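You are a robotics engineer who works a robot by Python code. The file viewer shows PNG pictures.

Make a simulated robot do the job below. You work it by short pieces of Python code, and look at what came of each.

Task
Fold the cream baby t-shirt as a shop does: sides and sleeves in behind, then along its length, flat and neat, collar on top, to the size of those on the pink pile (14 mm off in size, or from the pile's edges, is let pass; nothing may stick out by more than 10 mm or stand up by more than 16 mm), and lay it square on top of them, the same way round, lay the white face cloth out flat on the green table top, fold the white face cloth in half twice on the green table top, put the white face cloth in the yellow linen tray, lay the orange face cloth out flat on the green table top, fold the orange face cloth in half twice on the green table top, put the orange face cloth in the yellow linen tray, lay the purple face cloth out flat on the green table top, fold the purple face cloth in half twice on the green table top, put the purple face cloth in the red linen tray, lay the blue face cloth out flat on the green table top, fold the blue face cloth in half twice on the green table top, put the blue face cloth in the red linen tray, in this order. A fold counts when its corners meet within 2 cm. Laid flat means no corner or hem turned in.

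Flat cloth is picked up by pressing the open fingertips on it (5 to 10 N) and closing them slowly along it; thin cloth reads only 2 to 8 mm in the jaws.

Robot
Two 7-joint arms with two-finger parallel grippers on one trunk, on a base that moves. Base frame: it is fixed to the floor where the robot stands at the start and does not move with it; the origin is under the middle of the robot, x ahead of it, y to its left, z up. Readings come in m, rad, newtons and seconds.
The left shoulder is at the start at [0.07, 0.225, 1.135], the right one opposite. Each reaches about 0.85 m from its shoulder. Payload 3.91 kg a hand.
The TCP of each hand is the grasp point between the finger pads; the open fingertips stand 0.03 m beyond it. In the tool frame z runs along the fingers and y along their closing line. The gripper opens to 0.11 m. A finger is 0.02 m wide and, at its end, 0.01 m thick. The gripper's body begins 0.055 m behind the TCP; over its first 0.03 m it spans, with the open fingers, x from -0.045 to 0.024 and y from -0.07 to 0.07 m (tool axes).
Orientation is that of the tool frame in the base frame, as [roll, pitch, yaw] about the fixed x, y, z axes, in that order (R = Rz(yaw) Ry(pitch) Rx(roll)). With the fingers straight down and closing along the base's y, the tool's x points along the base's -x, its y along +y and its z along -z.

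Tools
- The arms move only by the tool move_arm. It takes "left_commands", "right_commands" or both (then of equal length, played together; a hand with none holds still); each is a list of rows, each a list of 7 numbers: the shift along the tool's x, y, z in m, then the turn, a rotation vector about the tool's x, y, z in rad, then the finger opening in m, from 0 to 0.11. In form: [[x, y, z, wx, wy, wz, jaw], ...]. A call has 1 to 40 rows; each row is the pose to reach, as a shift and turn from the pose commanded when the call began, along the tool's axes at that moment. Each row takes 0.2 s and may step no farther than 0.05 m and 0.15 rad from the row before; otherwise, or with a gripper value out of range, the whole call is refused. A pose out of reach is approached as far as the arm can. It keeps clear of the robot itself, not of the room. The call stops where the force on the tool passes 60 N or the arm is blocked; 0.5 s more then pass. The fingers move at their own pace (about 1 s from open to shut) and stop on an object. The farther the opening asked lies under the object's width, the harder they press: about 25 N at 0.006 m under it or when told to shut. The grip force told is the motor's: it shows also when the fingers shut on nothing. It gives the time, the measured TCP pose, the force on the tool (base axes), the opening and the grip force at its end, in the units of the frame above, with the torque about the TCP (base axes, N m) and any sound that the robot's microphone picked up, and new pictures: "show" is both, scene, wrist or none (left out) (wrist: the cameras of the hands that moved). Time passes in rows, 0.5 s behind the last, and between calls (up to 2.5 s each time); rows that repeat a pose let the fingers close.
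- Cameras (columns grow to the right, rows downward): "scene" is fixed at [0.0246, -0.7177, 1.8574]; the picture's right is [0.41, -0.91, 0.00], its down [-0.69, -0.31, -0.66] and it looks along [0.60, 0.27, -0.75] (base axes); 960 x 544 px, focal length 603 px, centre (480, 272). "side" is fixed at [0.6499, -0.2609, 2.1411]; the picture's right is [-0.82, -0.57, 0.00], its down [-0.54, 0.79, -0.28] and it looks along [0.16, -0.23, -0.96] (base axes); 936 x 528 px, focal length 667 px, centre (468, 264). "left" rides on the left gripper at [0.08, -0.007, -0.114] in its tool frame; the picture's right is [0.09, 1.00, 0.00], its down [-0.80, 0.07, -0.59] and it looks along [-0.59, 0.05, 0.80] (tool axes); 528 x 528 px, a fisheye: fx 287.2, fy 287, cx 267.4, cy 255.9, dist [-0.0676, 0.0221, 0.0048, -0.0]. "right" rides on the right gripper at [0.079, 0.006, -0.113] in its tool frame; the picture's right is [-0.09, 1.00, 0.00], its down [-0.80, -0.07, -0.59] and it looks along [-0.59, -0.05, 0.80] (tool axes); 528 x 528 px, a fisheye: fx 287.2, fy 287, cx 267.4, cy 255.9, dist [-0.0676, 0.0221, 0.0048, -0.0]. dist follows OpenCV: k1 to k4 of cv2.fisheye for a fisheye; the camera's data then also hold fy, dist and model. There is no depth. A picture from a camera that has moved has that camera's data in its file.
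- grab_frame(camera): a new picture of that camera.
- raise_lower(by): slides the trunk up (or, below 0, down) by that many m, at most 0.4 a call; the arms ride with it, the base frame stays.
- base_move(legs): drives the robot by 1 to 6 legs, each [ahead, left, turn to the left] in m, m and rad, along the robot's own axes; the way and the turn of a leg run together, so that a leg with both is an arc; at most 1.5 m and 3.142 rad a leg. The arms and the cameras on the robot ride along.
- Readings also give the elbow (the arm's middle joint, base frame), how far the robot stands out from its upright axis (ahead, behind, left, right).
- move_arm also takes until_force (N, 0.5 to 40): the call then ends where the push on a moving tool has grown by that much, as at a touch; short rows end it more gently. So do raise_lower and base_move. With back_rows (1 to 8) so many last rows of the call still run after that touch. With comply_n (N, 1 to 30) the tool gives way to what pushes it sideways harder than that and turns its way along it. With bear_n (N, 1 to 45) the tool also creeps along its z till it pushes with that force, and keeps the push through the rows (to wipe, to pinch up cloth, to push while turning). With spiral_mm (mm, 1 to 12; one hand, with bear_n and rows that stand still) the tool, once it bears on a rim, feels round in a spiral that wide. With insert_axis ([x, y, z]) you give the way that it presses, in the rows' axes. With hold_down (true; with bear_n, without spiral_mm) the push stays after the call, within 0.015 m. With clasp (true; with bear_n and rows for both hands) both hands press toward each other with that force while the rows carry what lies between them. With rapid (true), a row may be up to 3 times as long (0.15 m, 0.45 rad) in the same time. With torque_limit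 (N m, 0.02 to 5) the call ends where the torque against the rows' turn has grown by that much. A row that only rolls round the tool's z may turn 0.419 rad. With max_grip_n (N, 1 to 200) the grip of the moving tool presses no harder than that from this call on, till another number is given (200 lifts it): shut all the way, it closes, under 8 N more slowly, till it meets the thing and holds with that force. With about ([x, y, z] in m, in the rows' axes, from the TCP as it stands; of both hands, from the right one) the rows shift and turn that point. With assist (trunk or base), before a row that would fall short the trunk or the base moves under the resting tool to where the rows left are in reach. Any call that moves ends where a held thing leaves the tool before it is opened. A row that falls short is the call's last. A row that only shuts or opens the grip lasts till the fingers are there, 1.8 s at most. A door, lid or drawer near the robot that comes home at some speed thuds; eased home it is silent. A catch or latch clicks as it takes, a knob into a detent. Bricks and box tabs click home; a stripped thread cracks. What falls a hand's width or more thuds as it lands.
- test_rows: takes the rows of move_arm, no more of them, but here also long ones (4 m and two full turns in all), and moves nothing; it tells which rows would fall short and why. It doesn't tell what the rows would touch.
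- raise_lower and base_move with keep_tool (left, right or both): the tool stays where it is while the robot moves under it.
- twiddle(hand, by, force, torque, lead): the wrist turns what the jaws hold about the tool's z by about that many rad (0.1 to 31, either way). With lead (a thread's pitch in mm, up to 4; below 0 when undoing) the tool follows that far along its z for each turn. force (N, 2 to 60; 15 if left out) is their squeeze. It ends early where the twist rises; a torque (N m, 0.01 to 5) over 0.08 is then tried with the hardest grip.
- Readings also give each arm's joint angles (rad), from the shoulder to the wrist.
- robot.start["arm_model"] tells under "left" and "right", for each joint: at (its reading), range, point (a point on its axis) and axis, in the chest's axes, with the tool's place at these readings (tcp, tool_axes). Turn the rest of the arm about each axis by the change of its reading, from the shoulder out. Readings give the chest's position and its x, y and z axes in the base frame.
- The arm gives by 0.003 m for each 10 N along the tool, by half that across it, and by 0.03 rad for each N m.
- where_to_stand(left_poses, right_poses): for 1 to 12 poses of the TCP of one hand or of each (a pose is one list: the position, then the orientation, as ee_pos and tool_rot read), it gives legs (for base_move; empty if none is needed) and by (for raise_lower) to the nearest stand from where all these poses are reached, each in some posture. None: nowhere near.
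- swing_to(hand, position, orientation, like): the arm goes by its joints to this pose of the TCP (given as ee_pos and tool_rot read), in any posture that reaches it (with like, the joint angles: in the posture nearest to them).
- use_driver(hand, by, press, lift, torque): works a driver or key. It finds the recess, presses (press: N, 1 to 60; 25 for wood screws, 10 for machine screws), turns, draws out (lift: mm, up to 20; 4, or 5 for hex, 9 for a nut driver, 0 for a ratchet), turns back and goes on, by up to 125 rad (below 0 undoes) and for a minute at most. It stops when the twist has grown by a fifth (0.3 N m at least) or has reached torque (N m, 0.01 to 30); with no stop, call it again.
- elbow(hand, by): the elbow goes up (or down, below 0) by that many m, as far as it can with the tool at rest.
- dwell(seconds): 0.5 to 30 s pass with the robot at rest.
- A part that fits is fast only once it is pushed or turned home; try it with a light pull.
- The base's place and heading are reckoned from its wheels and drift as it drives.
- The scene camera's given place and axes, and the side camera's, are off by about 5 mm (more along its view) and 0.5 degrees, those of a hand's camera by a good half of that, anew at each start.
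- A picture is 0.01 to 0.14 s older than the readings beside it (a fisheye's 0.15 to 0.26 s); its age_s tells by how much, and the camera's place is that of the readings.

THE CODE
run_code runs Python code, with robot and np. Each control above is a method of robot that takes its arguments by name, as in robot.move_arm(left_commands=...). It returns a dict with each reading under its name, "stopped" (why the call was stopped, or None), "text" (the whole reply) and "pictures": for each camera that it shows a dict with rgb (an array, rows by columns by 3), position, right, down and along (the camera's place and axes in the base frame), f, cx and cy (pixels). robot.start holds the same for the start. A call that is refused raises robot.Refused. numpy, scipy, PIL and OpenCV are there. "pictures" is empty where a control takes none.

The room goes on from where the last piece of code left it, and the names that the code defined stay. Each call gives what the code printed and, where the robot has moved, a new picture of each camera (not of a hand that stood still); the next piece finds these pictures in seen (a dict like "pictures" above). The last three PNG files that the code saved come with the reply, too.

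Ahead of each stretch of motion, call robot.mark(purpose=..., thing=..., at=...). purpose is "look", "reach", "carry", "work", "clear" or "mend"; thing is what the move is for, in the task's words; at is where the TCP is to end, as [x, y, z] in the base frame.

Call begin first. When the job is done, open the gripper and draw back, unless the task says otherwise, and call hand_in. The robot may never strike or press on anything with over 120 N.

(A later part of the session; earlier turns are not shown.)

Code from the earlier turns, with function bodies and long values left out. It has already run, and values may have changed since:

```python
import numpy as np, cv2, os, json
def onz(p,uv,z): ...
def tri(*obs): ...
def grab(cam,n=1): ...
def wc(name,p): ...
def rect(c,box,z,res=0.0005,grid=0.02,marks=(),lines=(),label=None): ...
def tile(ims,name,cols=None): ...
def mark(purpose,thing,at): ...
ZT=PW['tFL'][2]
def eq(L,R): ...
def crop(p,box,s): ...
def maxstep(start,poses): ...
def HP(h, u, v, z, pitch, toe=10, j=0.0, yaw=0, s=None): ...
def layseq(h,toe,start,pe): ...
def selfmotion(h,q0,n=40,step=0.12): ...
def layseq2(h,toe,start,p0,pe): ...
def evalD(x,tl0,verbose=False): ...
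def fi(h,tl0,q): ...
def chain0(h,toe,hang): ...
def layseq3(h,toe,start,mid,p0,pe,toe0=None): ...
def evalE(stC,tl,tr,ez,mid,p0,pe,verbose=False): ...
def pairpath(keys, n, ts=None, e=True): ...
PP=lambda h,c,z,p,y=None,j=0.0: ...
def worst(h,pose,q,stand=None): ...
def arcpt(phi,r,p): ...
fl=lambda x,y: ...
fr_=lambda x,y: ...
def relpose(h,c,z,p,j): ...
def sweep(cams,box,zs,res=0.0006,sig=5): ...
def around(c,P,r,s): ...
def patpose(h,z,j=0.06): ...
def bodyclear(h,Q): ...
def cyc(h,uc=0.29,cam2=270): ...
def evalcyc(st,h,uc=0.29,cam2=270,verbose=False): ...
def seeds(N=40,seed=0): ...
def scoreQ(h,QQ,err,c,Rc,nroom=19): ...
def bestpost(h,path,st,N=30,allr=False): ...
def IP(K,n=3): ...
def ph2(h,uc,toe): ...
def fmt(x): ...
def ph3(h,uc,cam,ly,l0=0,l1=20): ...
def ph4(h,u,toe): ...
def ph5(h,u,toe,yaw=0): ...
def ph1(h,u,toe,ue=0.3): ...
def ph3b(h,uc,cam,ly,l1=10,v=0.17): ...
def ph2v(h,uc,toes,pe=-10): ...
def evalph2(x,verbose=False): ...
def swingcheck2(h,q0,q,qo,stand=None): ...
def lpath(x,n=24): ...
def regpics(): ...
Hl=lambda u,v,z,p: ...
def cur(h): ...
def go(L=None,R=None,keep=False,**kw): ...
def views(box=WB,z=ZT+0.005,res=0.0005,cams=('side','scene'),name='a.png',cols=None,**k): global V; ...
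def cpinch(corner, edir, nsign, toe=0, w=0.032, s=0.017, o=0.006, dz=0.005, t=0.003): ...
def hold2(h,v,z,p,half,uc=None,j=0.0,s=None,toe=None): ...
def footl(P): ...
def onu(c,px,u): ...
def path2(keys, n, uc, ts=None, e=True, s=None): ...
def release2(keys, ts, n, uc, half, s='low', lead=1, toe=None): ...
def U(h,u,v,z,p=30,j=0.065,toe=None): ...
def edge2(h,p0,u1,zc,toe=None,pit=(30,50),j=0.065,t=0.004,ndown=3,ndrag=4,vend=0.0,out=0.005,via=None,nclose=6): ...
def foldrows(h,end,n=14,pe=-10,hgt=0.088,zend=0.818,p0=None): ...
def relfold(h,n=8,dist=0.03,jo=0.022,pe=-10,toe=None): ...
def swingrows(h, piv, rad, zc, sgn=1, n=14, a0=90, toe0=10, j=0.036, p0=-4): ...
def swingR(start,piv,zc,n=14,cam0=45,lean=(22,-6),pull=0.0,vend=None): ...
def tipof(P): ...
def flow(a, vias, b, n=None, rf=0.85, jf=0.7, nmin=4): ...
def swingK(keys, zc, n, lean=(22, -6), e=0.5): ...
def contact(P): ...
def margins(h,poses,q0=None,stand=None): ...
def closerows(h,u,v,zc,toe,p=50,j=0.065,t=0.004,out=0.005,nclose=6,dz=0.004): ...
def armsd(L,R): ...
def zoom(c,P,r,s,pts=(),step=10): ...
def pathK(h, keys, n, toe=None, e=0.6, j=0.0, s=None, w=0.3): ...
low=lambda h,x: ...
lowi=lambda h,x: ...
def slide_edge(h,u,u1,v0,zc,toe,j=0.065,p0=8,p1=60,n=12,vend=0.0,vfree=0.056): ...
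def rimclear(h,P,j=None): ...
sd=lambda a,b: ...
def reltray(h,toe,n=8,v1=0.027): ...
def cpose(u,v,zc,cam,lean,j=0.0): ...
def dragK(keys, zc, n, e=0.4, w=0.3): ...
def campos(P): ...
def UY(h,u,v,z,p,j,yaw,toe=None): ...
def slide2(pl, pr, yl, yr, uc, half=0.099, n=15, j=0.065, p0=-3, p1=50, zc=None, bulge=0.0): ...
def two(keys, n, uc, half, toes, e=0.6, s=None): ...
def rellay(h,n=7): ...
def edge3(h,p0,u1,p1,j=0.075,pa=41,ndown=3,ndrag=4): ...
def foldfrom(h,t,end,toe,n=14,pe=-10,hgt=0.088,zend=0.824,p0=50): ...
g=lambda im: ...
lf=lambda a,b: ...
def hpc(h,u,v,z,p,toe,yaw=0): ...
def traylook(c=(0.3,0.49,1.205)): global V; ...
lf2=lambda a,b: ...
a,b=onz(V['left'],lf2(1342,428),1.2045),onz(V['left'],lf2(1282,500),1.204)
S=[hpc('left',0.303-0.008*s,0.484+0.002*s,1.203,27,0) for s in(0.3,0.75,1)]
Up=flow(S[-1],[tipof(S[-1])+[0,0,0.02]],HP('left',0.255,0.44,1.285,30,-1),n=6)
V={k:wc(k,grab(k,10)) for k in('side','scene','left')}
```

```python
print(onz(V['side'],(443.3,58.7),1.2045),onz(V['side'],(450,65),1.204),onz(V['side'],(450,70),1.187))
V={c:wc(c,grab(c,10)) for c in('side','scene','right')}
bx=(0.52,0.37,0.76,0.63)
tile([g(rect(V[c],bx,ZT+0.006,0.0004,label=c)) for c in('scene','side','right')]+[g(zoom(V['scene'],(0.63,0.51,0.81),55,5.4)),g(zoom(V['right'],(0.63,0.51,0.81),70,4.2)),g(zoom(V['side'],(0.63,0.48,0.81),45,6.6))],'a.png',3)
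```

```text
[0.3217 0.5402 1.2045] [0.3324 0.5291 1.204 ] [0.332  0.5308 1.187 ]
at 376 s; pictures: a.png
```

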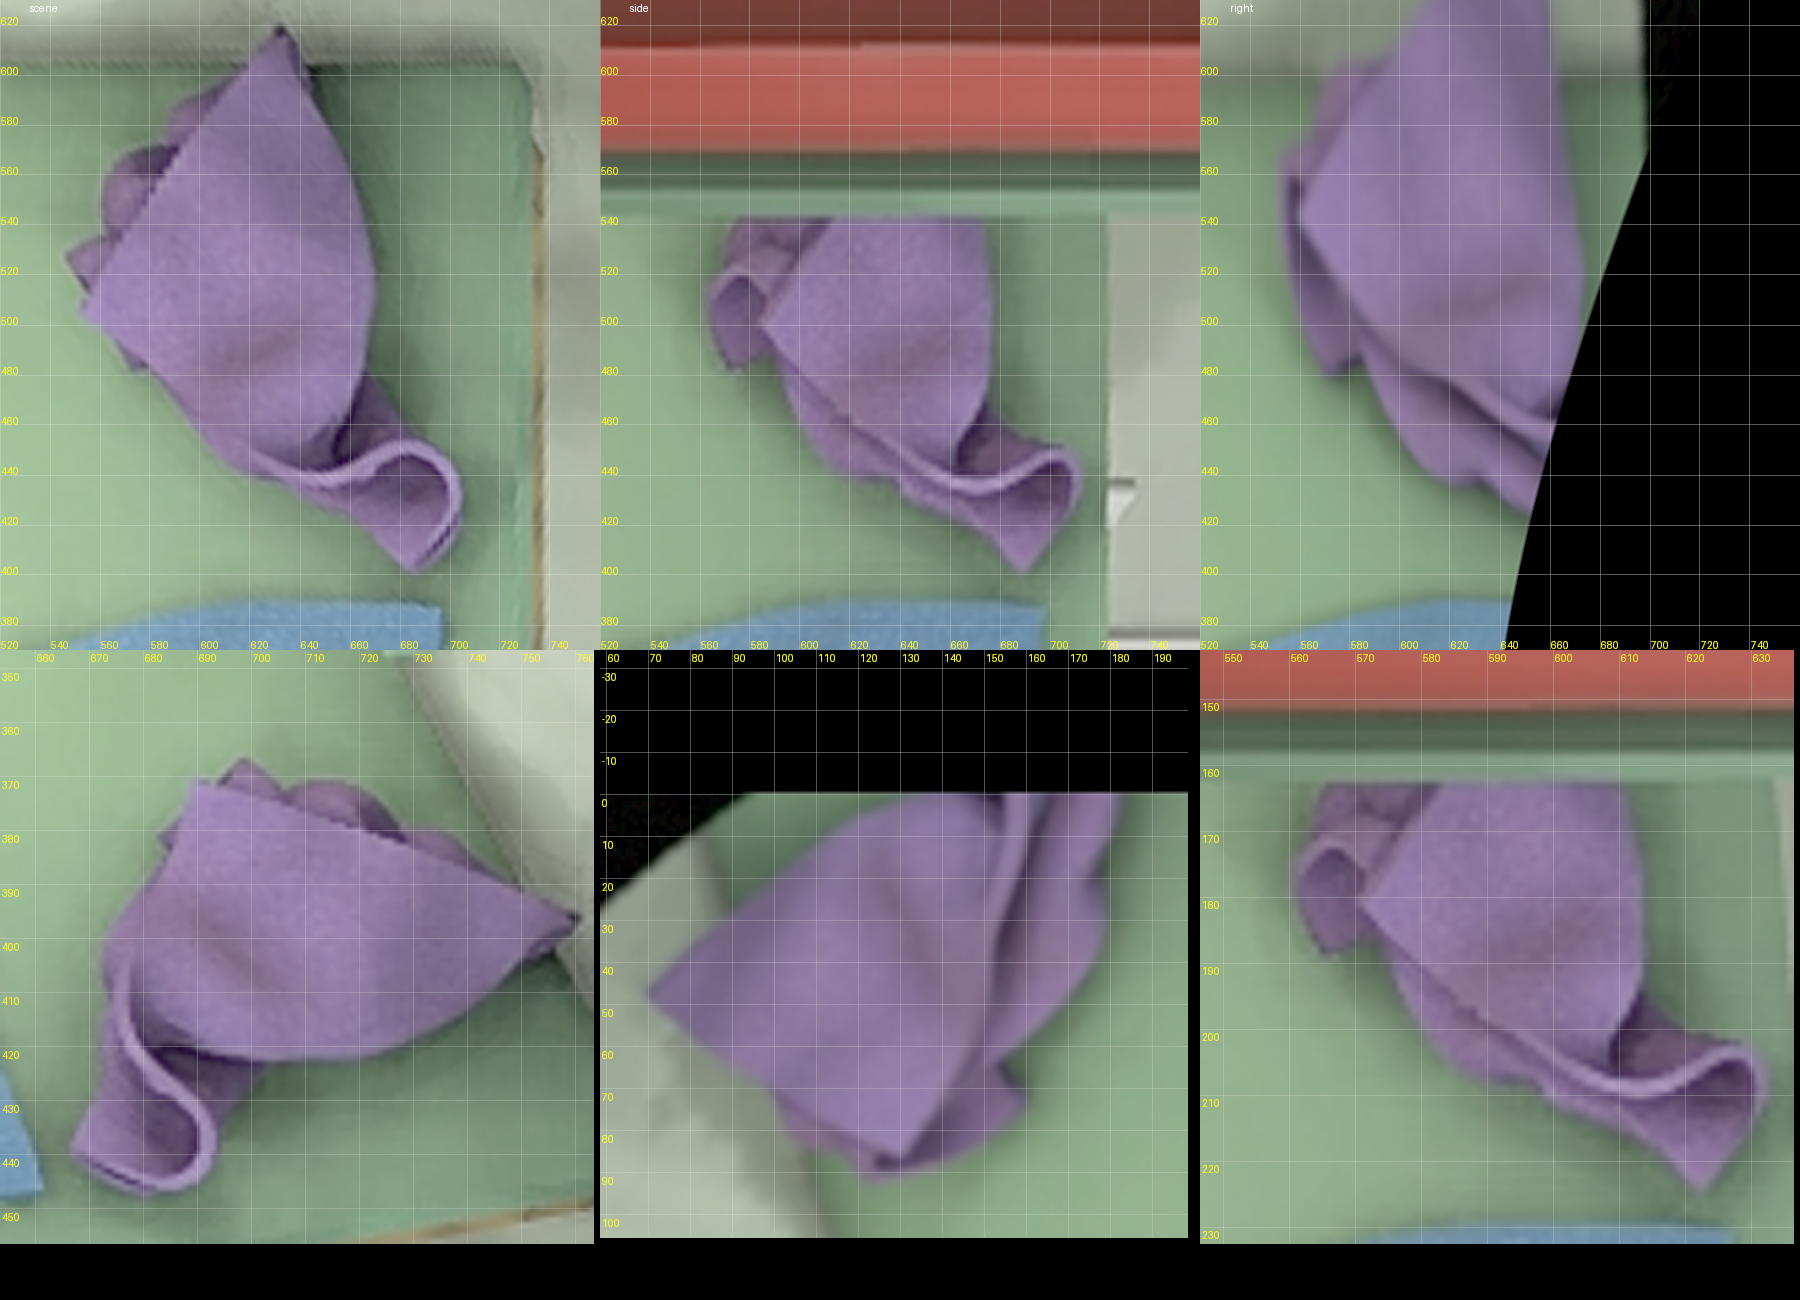

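```python
tl=tipof(cur('left'))
for um,tm in[(0.19,-1),(0.18,-2),(0.195,-2)]:
    Ld=pathK('left',[(*tl,30,-1),(0.225,0.35,1.29,44,-1),(um+0.005,0.255,1.17,48,tm),(um-0.005,0.19,1.02,40,tm),(0.175,0.13,0.92,33,-2)],19,j=0.03)
    print(um,tm,round(maxstep(cur('left'),Ld),2),margins('left',Ld))
for u,v,c0,tu,pv in[(0.618,0.49,-25,8,-44),(0.618,0.49,-25,14,-46),(0.618,0.5,-25,8,-46)]:
    P1=cpose(u,v,0.86,c0,(tu,pv));P2=cpose(u,v,0.812,c0,(tu,pv))
    A=flow(cur('right'),[(0.595,0.43,0.895)],P1)
    K=[(u,v,c0,tu,pv),(0.48,0.478,c0,tu+2,pv),(0.36,0.40,c0+8,tu+6,-36),(0.30,0.28,c0+22,20,-22),(0.29,0.17,c0+35,22,-14)]
    D=dragK(K,0.812,20)
    print(u,v,tu,len(A),round(maxstep(P2,D),2),margins('right',A+[P2])[:30],margins('right',A+[P2]+D))
```

```text
0.19 -1 0.93 mar 0.18@0 j1 body 0.021@1 err 0.000 trays 0.034 q [-0.41  0.23 -0.21  2.08 -0.06 -1.06 -1.4 ]
0.18 -2 0.93 mar 0.17@0 j1 body 0.021@1 err 0.000 trays 0.034 q [-0.41  0.23 -0.21  2.08 -0.06 -1.06 -1.4 ]
0.195 -2 0.93 mar 0.18@0 j1 body 0.021@1 err 0.000 trays 0.034 q [-0.39  0.29 -0.23  2.08 -0.09 -1.06 -1.3 ]
0.618 0.49 8 8 0.73 mar 0.63@8 j3 body 0.055@8 err mar 0.52@19 j1 body 0.037@19 err 0.000  q [ 0.28  0.22 -0.88  1.38 -0.47 -0.87 -0.16]
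0.618 0.49 14 8 0.72 mar 0.59@8 j3 body 0.056@8 err mar 0.54@21 j1 body 0.038@22 err 0.000  q [ 0.29  0.22 -0.89  1.38 -0.48 -0.86 -0.15]
0.618 0.5 8 8 0.72 mar 0.55@8 j3 body 0.054@8 err mar 0.51@19 j1 body 0.036@19 err 0.000  q [ 0.27  0.21 -0.87  1.38 -0.47 -0.87 -0.18]
at 376 s; pictures: none, as the robot has not moved
```

```python
Ld=pathK('left',[(*tl,30,-1),(0.225,0.35,1.29,44,-1),(0.195,0.255,1.17,48,-1),(0.185,0.19,1.02,40,-1),(0.175,0.13,0.92,33,-2)],19,j=0.0)
Ld=[(p,R,0.0 if i<5 else 0.05) for i,(p,R,j) in enumerate(Ld)]
u,v,c0,tu,pv=0.618,0.495,-25,8,-44
P1=cpose(u,v,0.866,c0,(tu,pv))
A=flow(cur('right'),[(0.595,0.43,0.90)],P1,n=12)
L,R=eq(Ld,[cur('right')]*7+A)
mark('reach','purple face cloth',A[-1][0])
go(L,R)
V={c:wc(c,grab(c,10)) for c in('side','scene','right')}
g(crop(V['right'],(60,10,460,300),4)).save('a.png')
```

```text
> left joints allow a turn about the tool's z of: [3.665, -0.698]
  > right joints allow a turn about the tool's z of: [4.014, -4.363]
  > stops so far: 1
L tcp [0.178  0.1149 0.9433] cam 181 lean [  2.2 -33. ] jaw 0.0502 gf 0.0 F [-2.   0.6 -3.3] q [-0.42  0.17 -0.2   2.08  0.01 -1.05 -1.5 ] elb [ 0.17 -0.35  1.1 ]
R tcp [0.6169 0.4815 0.8948] cam 343 lean [  7.1 -43.5] jaw 0.0000 gf 19.1 F [ 0.1  1.7 -1.3] q [ 0.55  0.55 -0.63  0.94 -0.29 -0.42 -0.04] elb [0.75 0.03 1.17]
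at 381 s; pictures: scene, right, left, side, a.png
```

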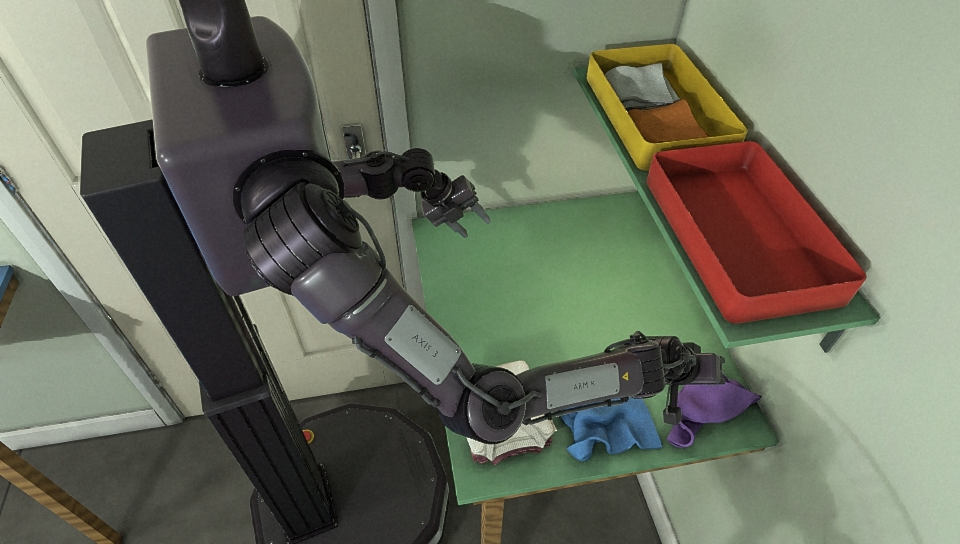

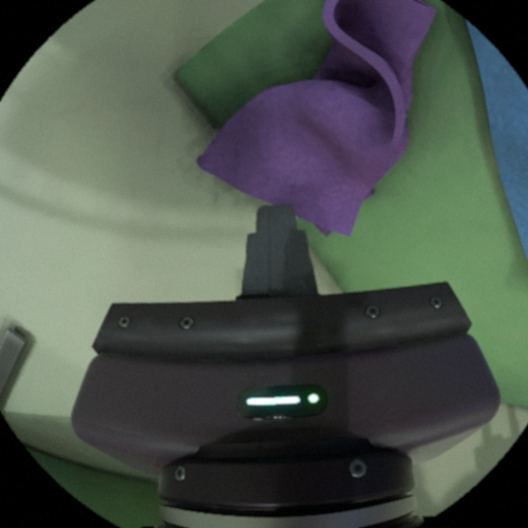

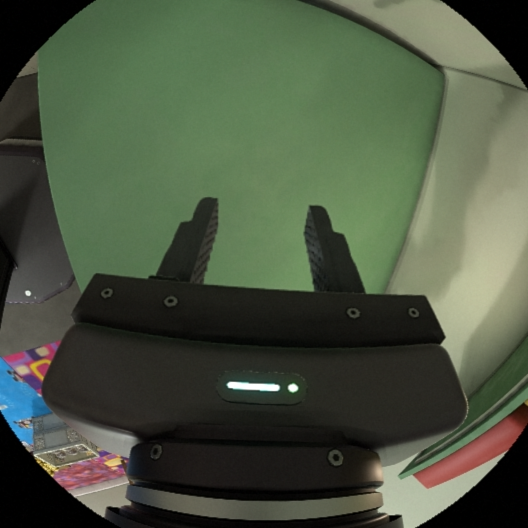

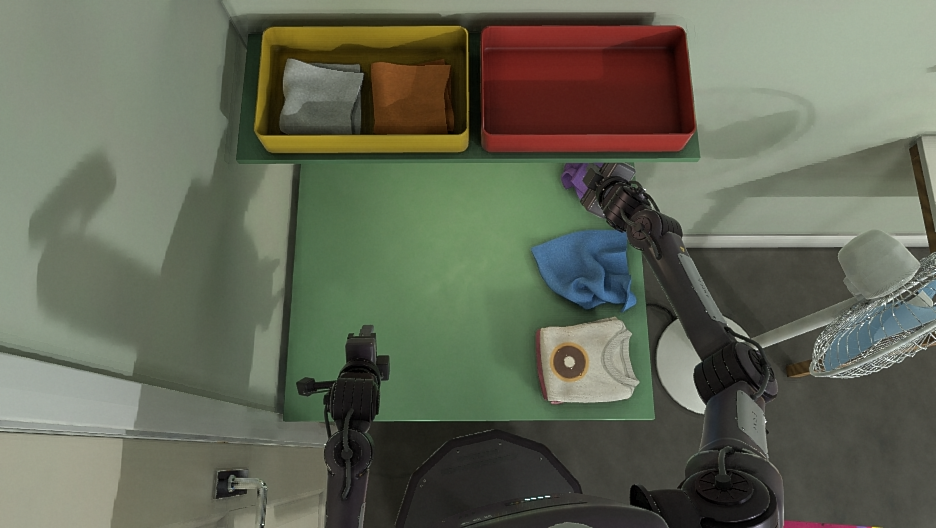

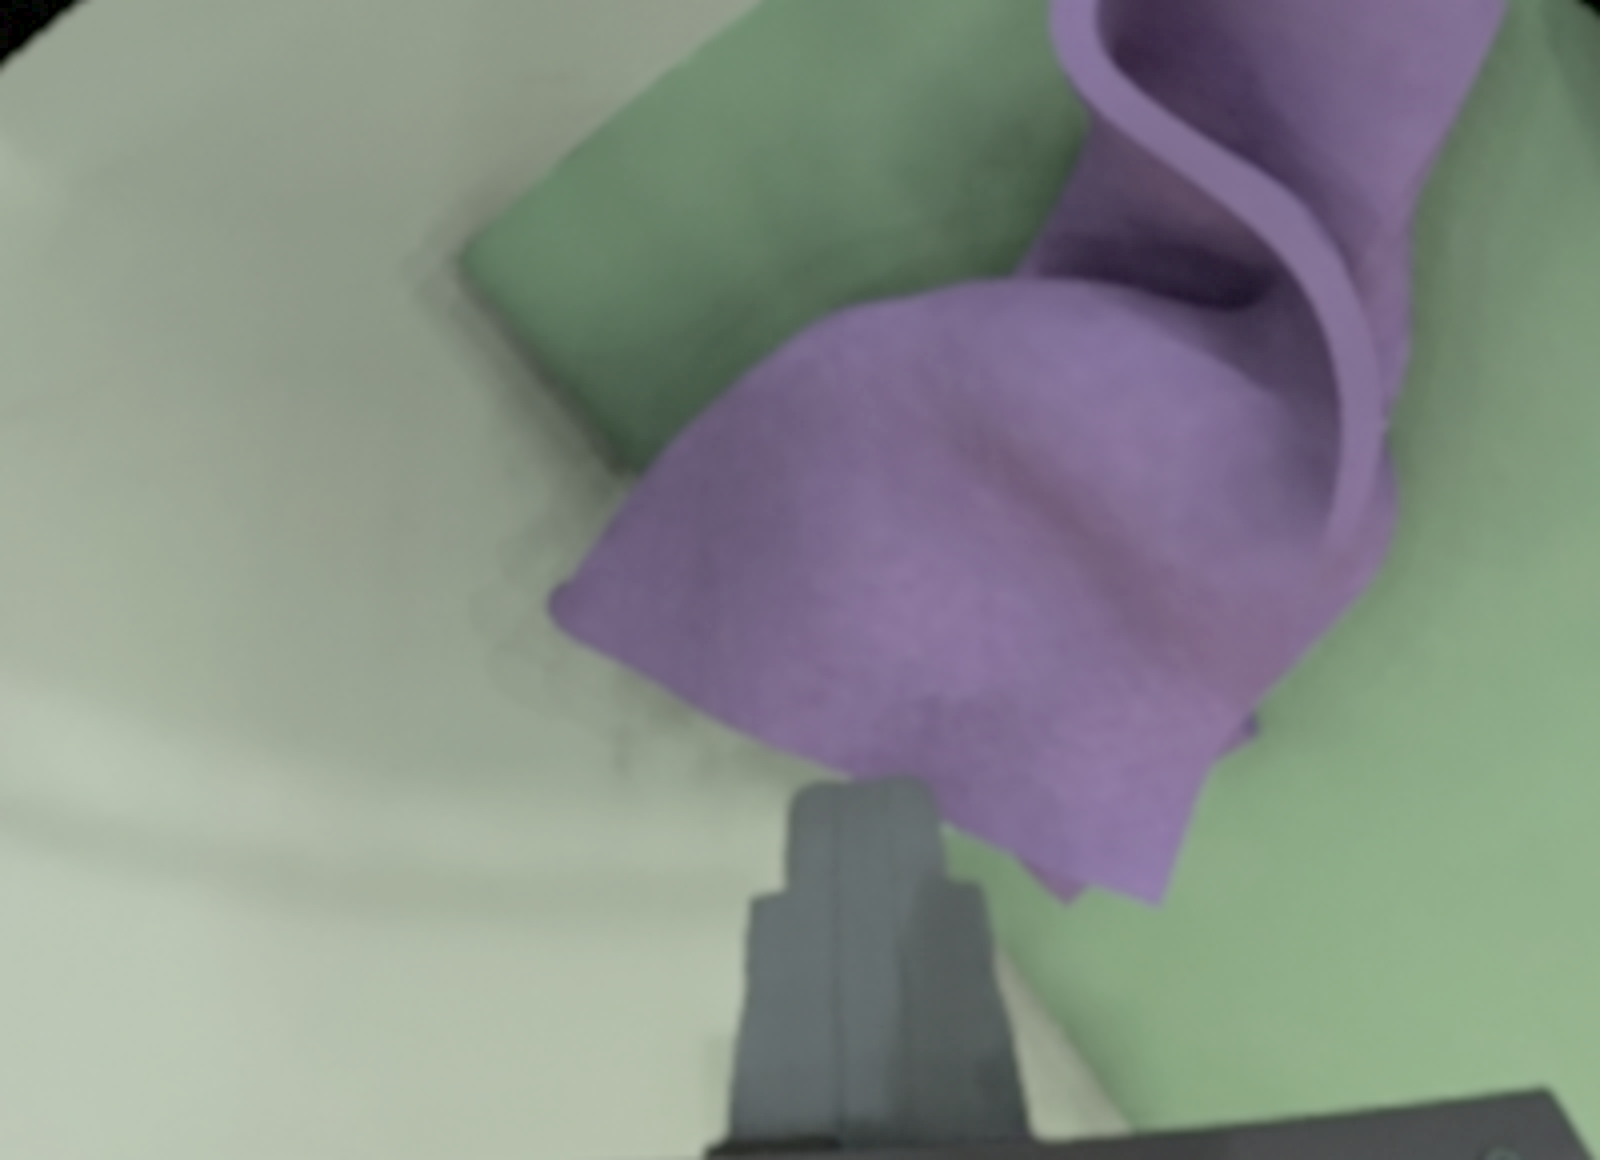

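```python
Pd=[cpose(u,v,z,c0,(tu,pv)) for z in np.linspace(0.858,0.809,8)]
mark('reach','purple face cloth',Pd[-1][0])
r=go(None,Pd,until_force=5)
print(contact(cur('right')))
V={c:wc(c,grab(c,6)) for c in('side','scene','right')}
tile([g(zoom(V['scene'],(0.63,0.5,0.81),60,6.5)),g(crop(V['right'],(100,40,480,330),2.6))],'a.png')
```

```text
STOPPED: stopped in row 8 (right hand): the force on the tool changed by as much as was asked; the commanded pose now lies on the row's line, as far along as the tool got
  > right joints allow a turn about the tool's z of: [6.283, -4.538]
  > stops so far: 1
  > stopped in row 8 (right hand): the force on the tool changed by as much as was asked; the commanded pose now lies on the row's line, as far along as the tool got
L tcp [0.1777 0.1148 0.9434] cam 181 lean [  2.2 -33. ] jaw 0.0502 gf 0.0 F [-2.4 -0.2 -4. ] q [-0.42  0.17 -0.2   2.08  0.01 -1.05 -1.5 ] elb [ 0.17 -0.35  1.1 ]
R tcp [0.6177 0.4826 0.8437] cam 343 lean [  7.1 -44. ] jaw 0.0000 gf 19.4 F [ 0.  -0.5  2.2] q [ 0.61  0.43 -0.68  0.66 -0.2  -0.26 -0.12] elb [0.71 0.05 1.16]
[0.6182 0.4958 0.8142]
at 384 s; pictures: scene, right, side, a.png
```

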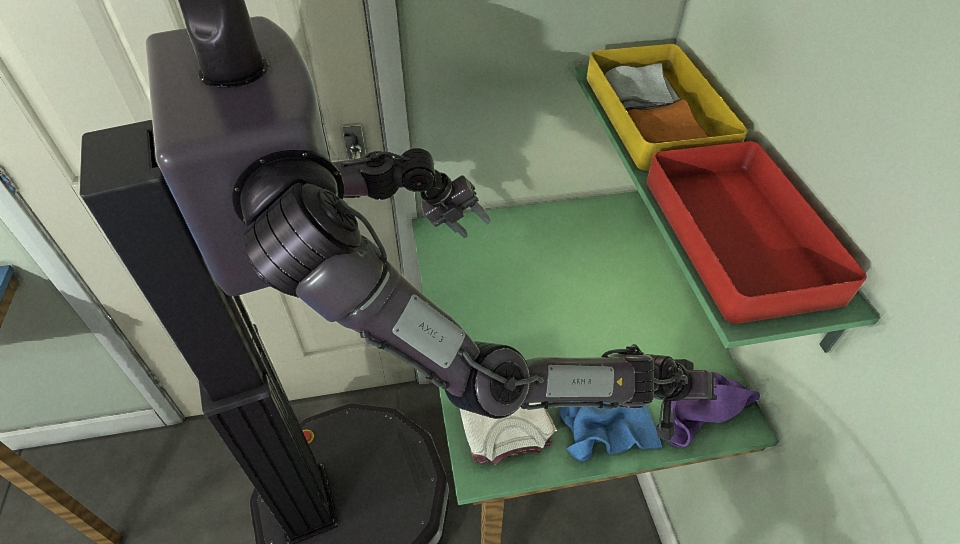

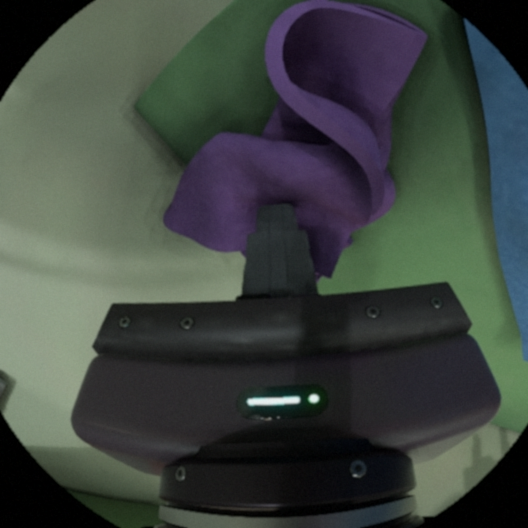

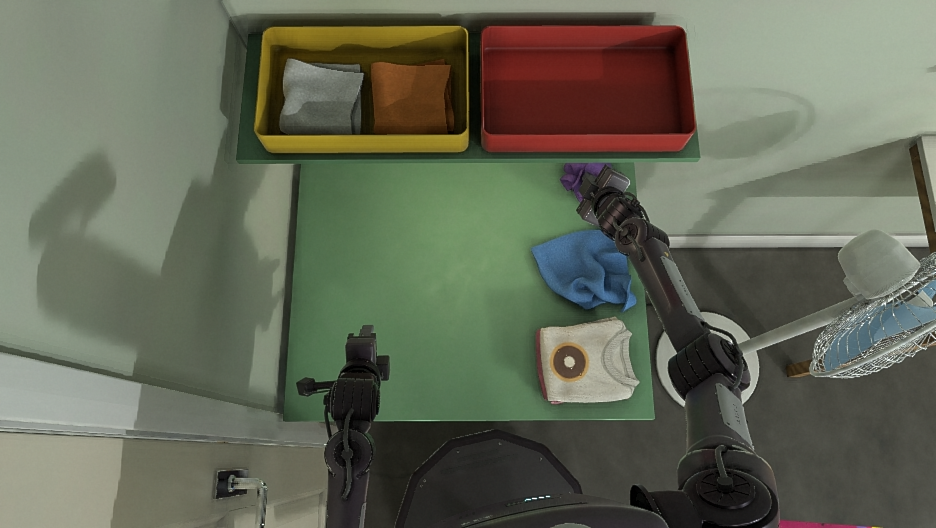

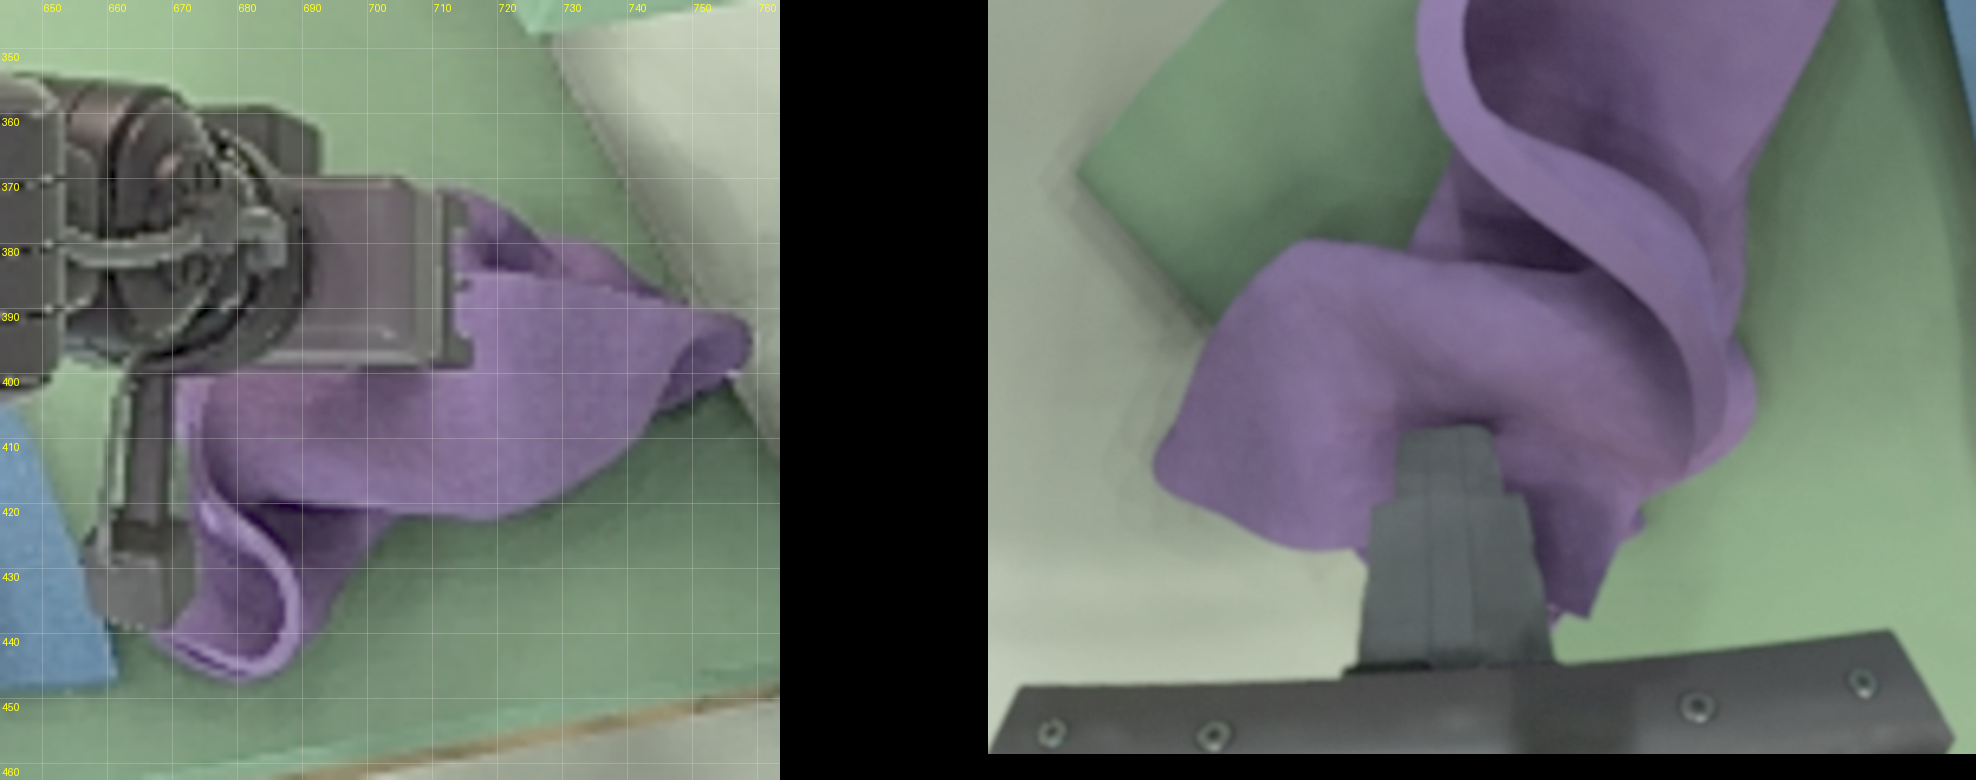

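```python
V={c:wc(c,grab(c,12)) for c in('right',)}
g(crop(V['right'],(250,0,450,150),8)).save('a.png')
```

```text
at 384 s; pictures: a.png
```

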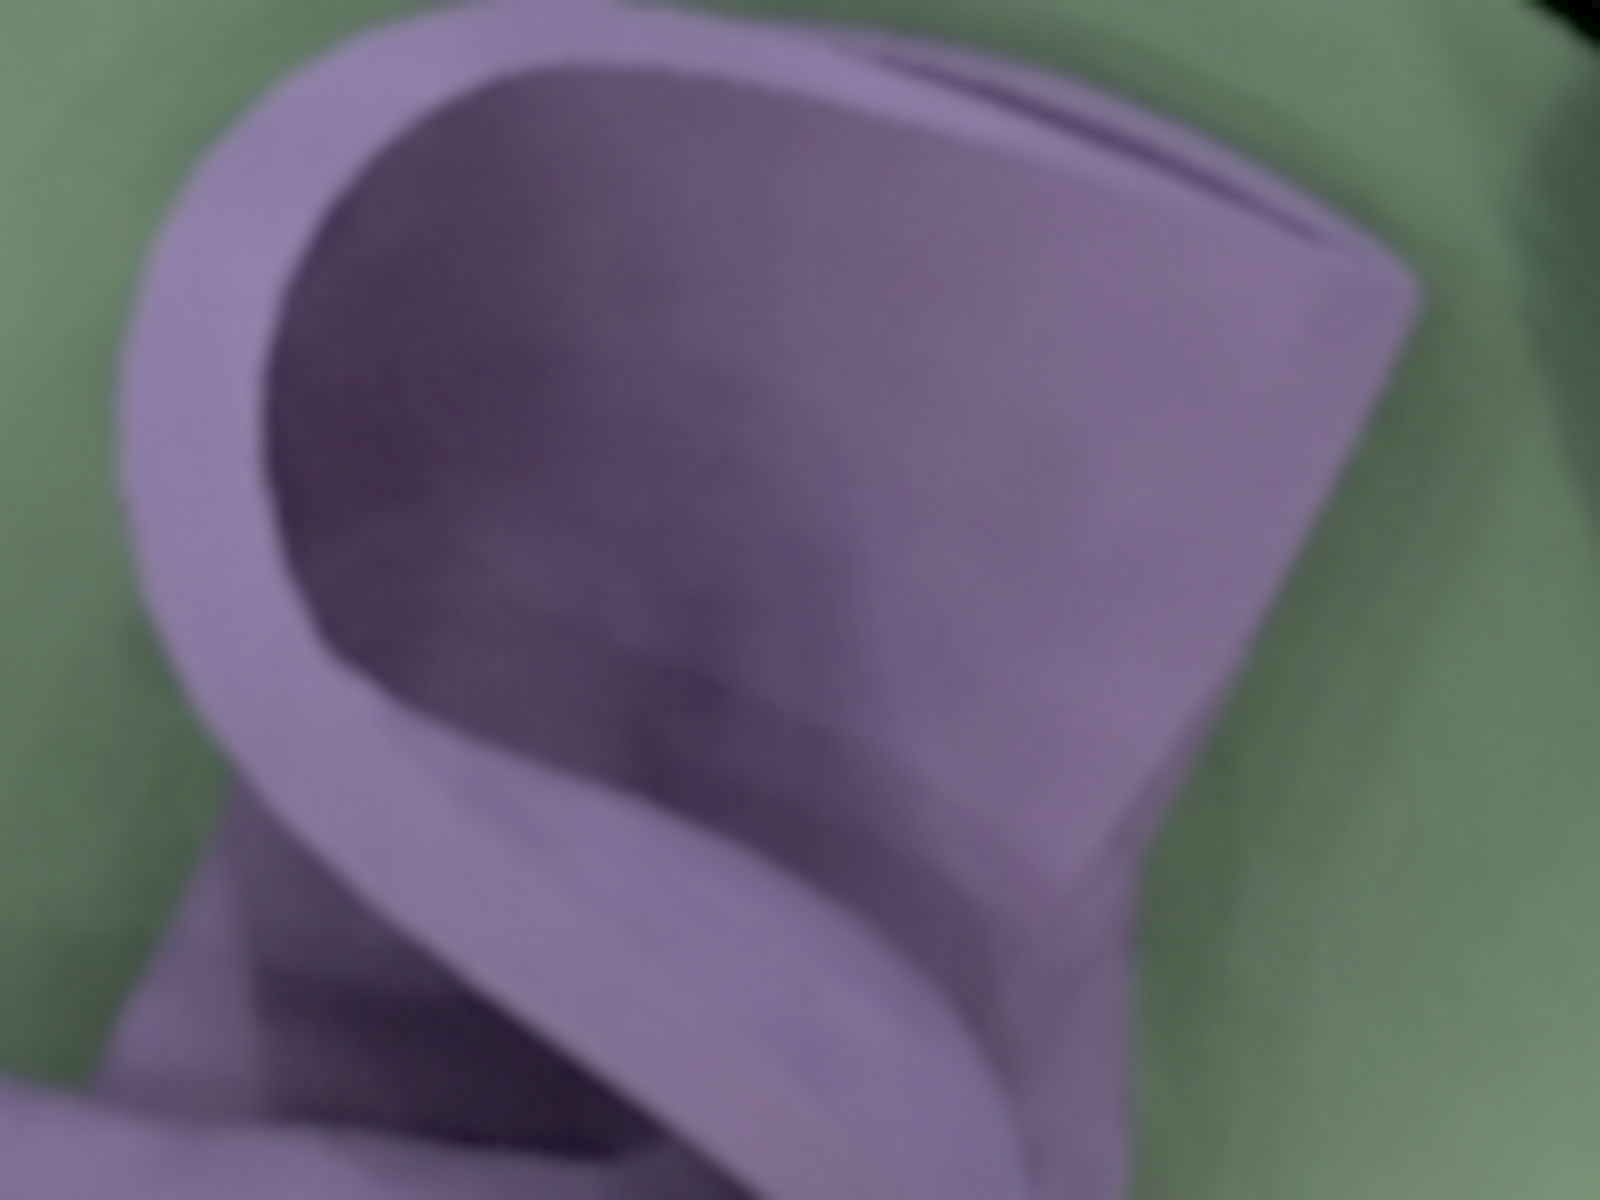

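```python
K=[(0.618,0.4958,c0,tu,pv),(0.48,0.48,c0,tu+2,pv),(0.365,0.405,c0+8,tu+6,-36),(0.315,0.29,c0+22,20,-22),(0.305,0.19,c0+35,22,-14)]
D=dragK(K,0.8135,19)
print(maxstep(cur('right'),D),margins('right',D),armsd([cur('left')]*19,D).min())
mark('carry','purple face cloth',D[-1][0])
go(None,D,keep=True)
views(box=(0.17,0.06,0.47,0.36),cams=('side','scene'),name='a.png',res=0.0004,z=ZT+0.008)
tile([g(zoom(V['left'],(0.29,0.2,0.82),90,5)),g(crop(V['right'],(100,20,440,300),3))],'b.png')
```

```text
0.7307809677767819 mar 0.52@9 j1 body 0.037@9 err 0.000  q [ 0.31  0.24 -0.83  1.36 -0.53 -0.84 -0.15] 0.102
  > right joints allow a turn about the tool's z of: [1.745, -4.363]
  > stops so far: 1
L tcp [0.1769 0.1144 0.9433] cam 181 lean [  2.2 -33. ] jaw 0.0502 gf 0.0 F [-2.2 -1.1 -4. ] q [-0.42  0.17 -0.2   2.07  0.01 -1.05 -1.5 ] elb [ 0.17 -0.35  1.1 ]
R tcp [0.3087 0.1865 0.8463] cam 13 lean [ 22.1 -13.5] jaw 0.0000 gf 19.2 F [0.8 0.5 1. ] q [ 0.3   0.26 -0.84  1.39 -0.54 -0.84 -0.14] elb [ 0.67 -0.04  1.1 ]
at 389 s; pictures: scene, right, side, a.png
```

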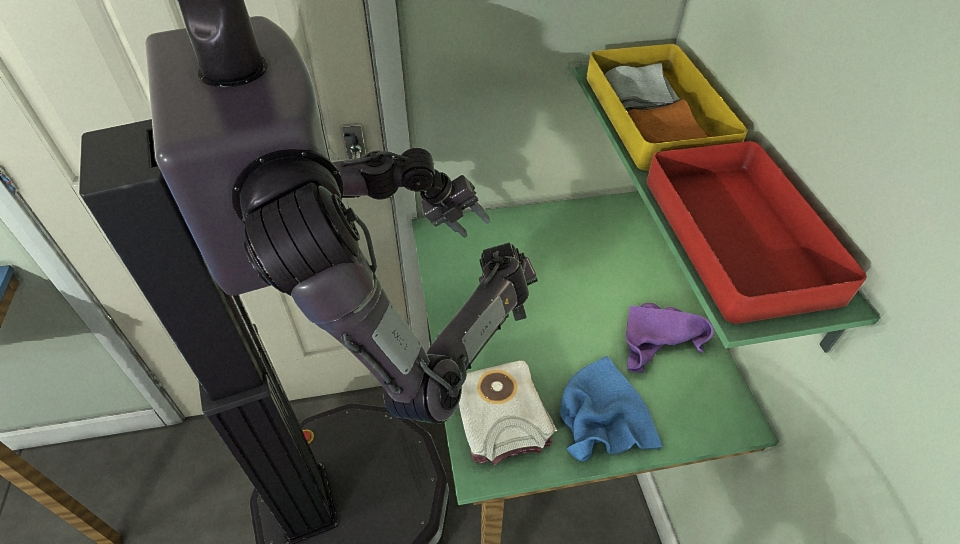

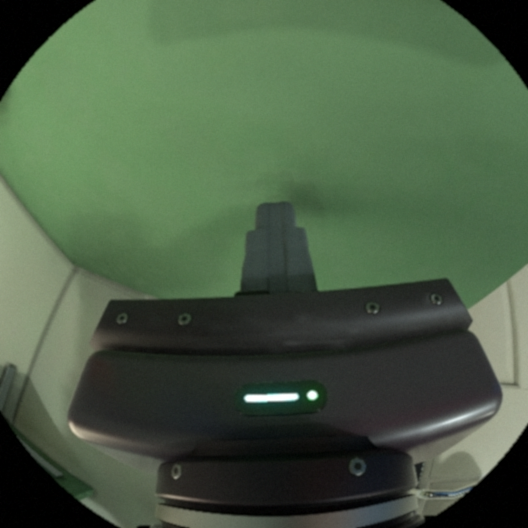

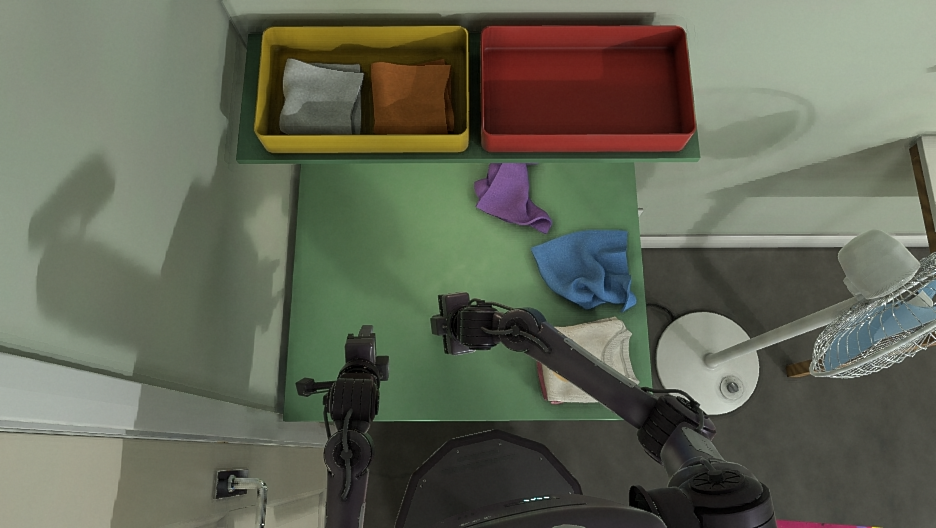

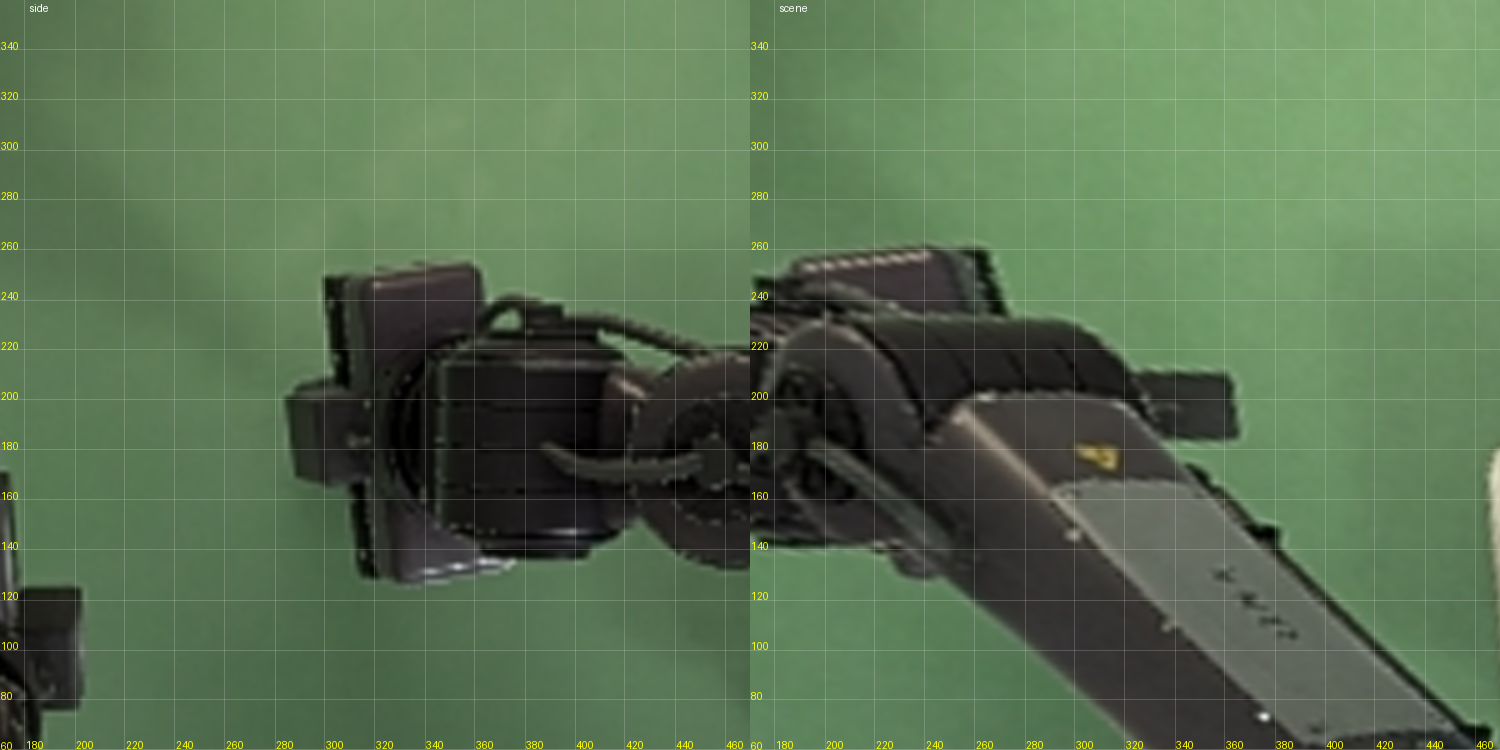

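```python
V={c:wc(c,grab(c,10)) for c in('side','scene','left')}
bx=(0.33,0.36,0.57,0.62)
tile([g(rect(V[c],bx,ZT+0.006,0.0004,label=c)) for c in('scene','side')]+[g(zoom(V['left'],(0.44,0.49,0.81),50,6))]+[g(zoom(V['scene'],(0.45,0.5,0.81),55,5.4)),g(zoom(V['side'],(0.45,0.47,0.81),45,6.6))],'a.png',3)
```

```text
at 389 s; pictures: a.png
```

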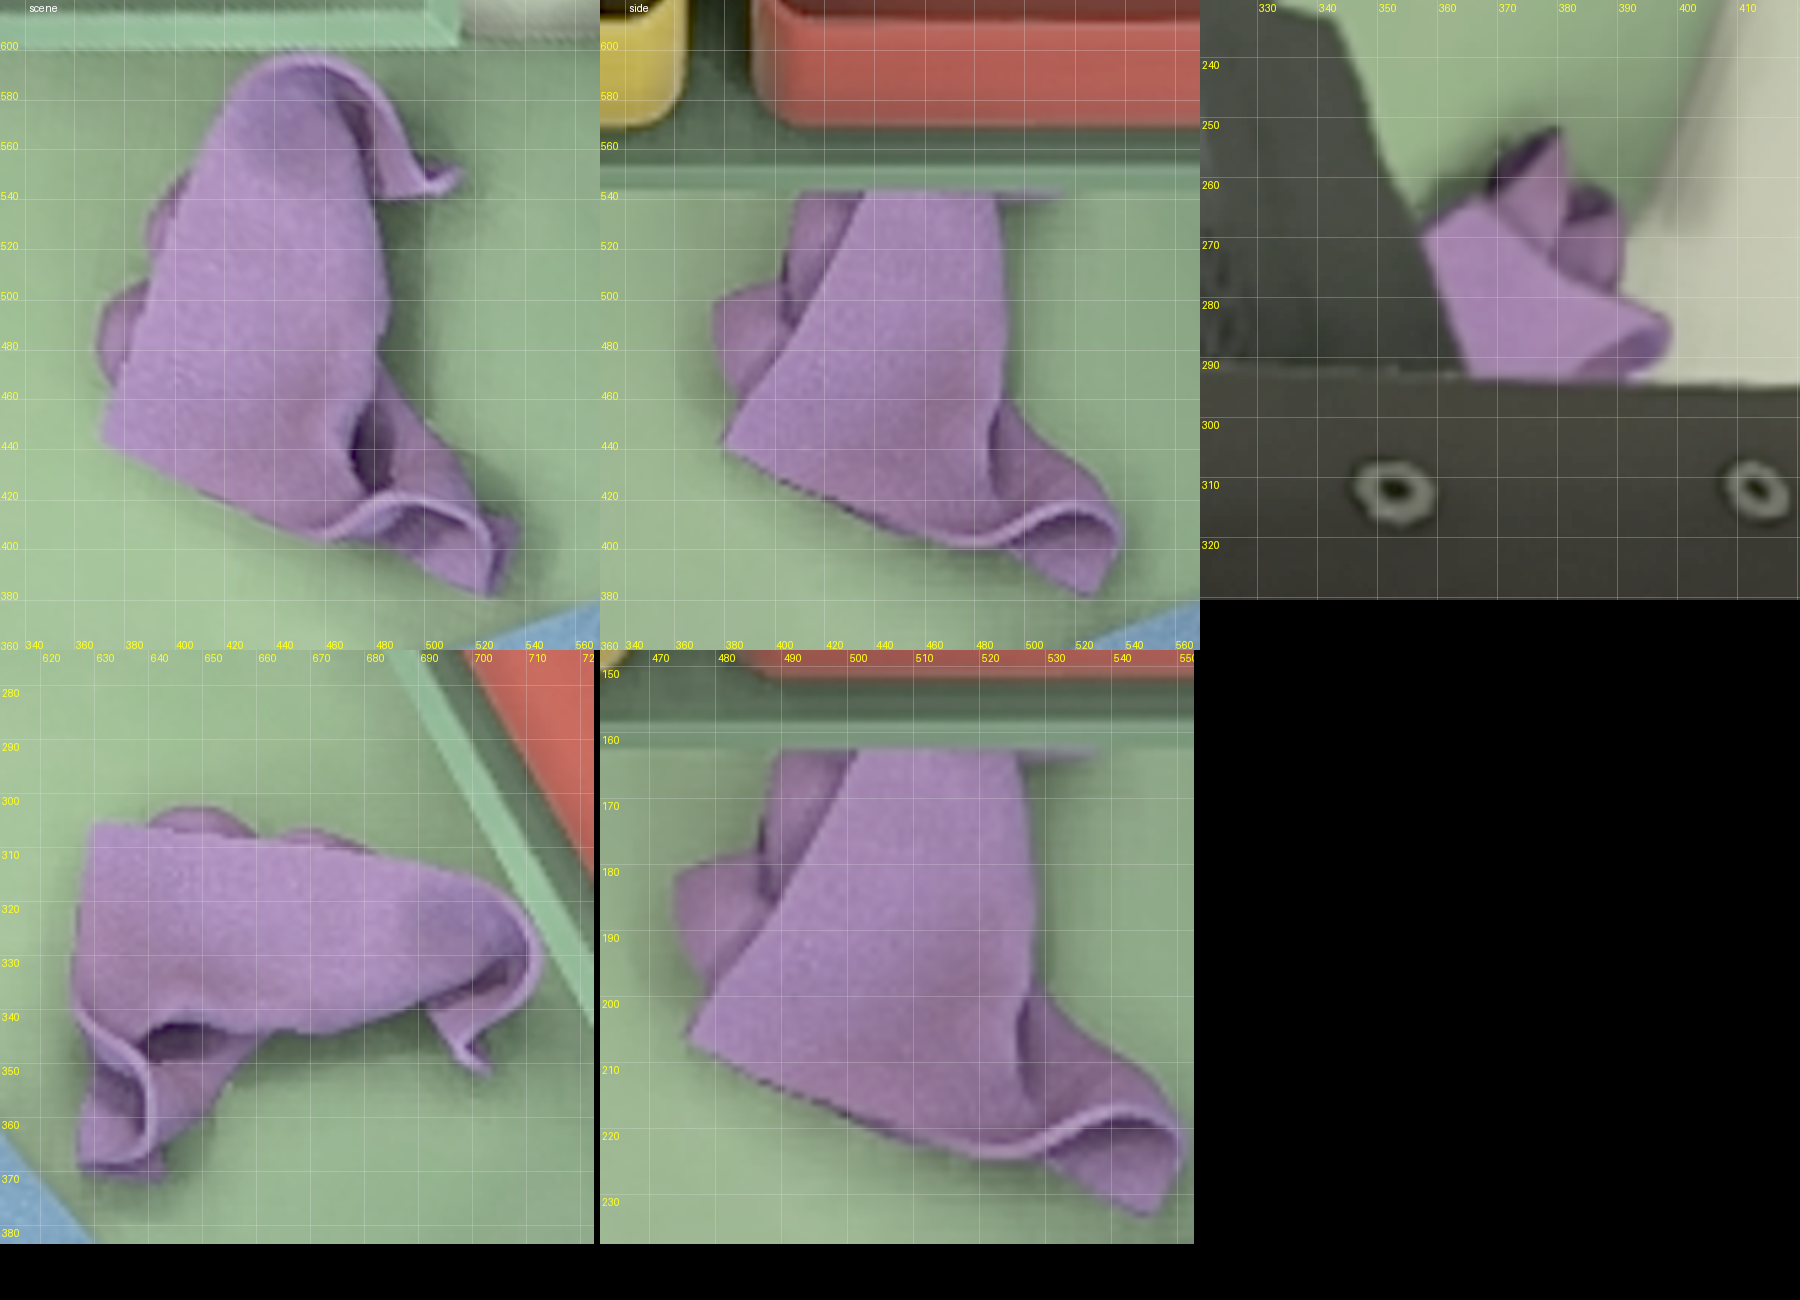

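```python
print(tri((V['side'],(475.3,206.3)),(V['scene'],(629.3,305.7))))
u,v,c0,tu,pv=0.399,0.444,-5,10,-42
P1=cpose(u,v,0.826,c0,(tu,pv))
A=flow(cur('right'),[(0.35,0.33,0.85),(0.392,0.43,0.85)],P1,n=9)
Pd=[cpose(u,v,z,c0,(tu,pv)) for z in np.linspace(0.82,0.8012,4)]
print(maxstep(cur('right'),A),margins('right',A+Pd))
mark('mend','purple face cloth',Pd[-1][0])
go(None,A)
V={c:wc(c,grab(c,6)) for c in('right',)}
g(crop(V['right'],(120,40,440,300),3.5)).save('a.png')
```

```text
(array([0.3779, 0.4382, 0.8158]), [np.float64(0.00023569906871096817), np.float64(0.0002356990687109835)])
0.94463652629232 mar 0.49@12 j1 body 0.035@12 err 0.000  q [ 0.69  0.09 -0.97  0.56 -0.01 -0.44 -0.28]
  > right joints allow a turn about the tool's z of: [1.92, -4.363]
  > stops so far: 1
L tcp [0.1771 0.1142 0.9435] cam 181 lean [  2.2 -33. ] jaw 0.0502 gf 0.0 F [-2.6 -0.9 -3.8] q [-0.42  0.17 -0.2   2.08  0.01 -1.05 -1.5 ] elb [ 0.17 -0.35  1.1 ]
R tcp [0.3972 0.4283 0.8556] cam 360 lean [  9.2 -41.6] jaw 0.0000 gf 19.2 F [1.  1.  0.2] q [ 0.65  0.19 -0.95  0.8  -0.04 -0.57 -0.28] elb [0.63 0.05 1.15]
at 391 s; pictures: scene, right, side, a.png
```

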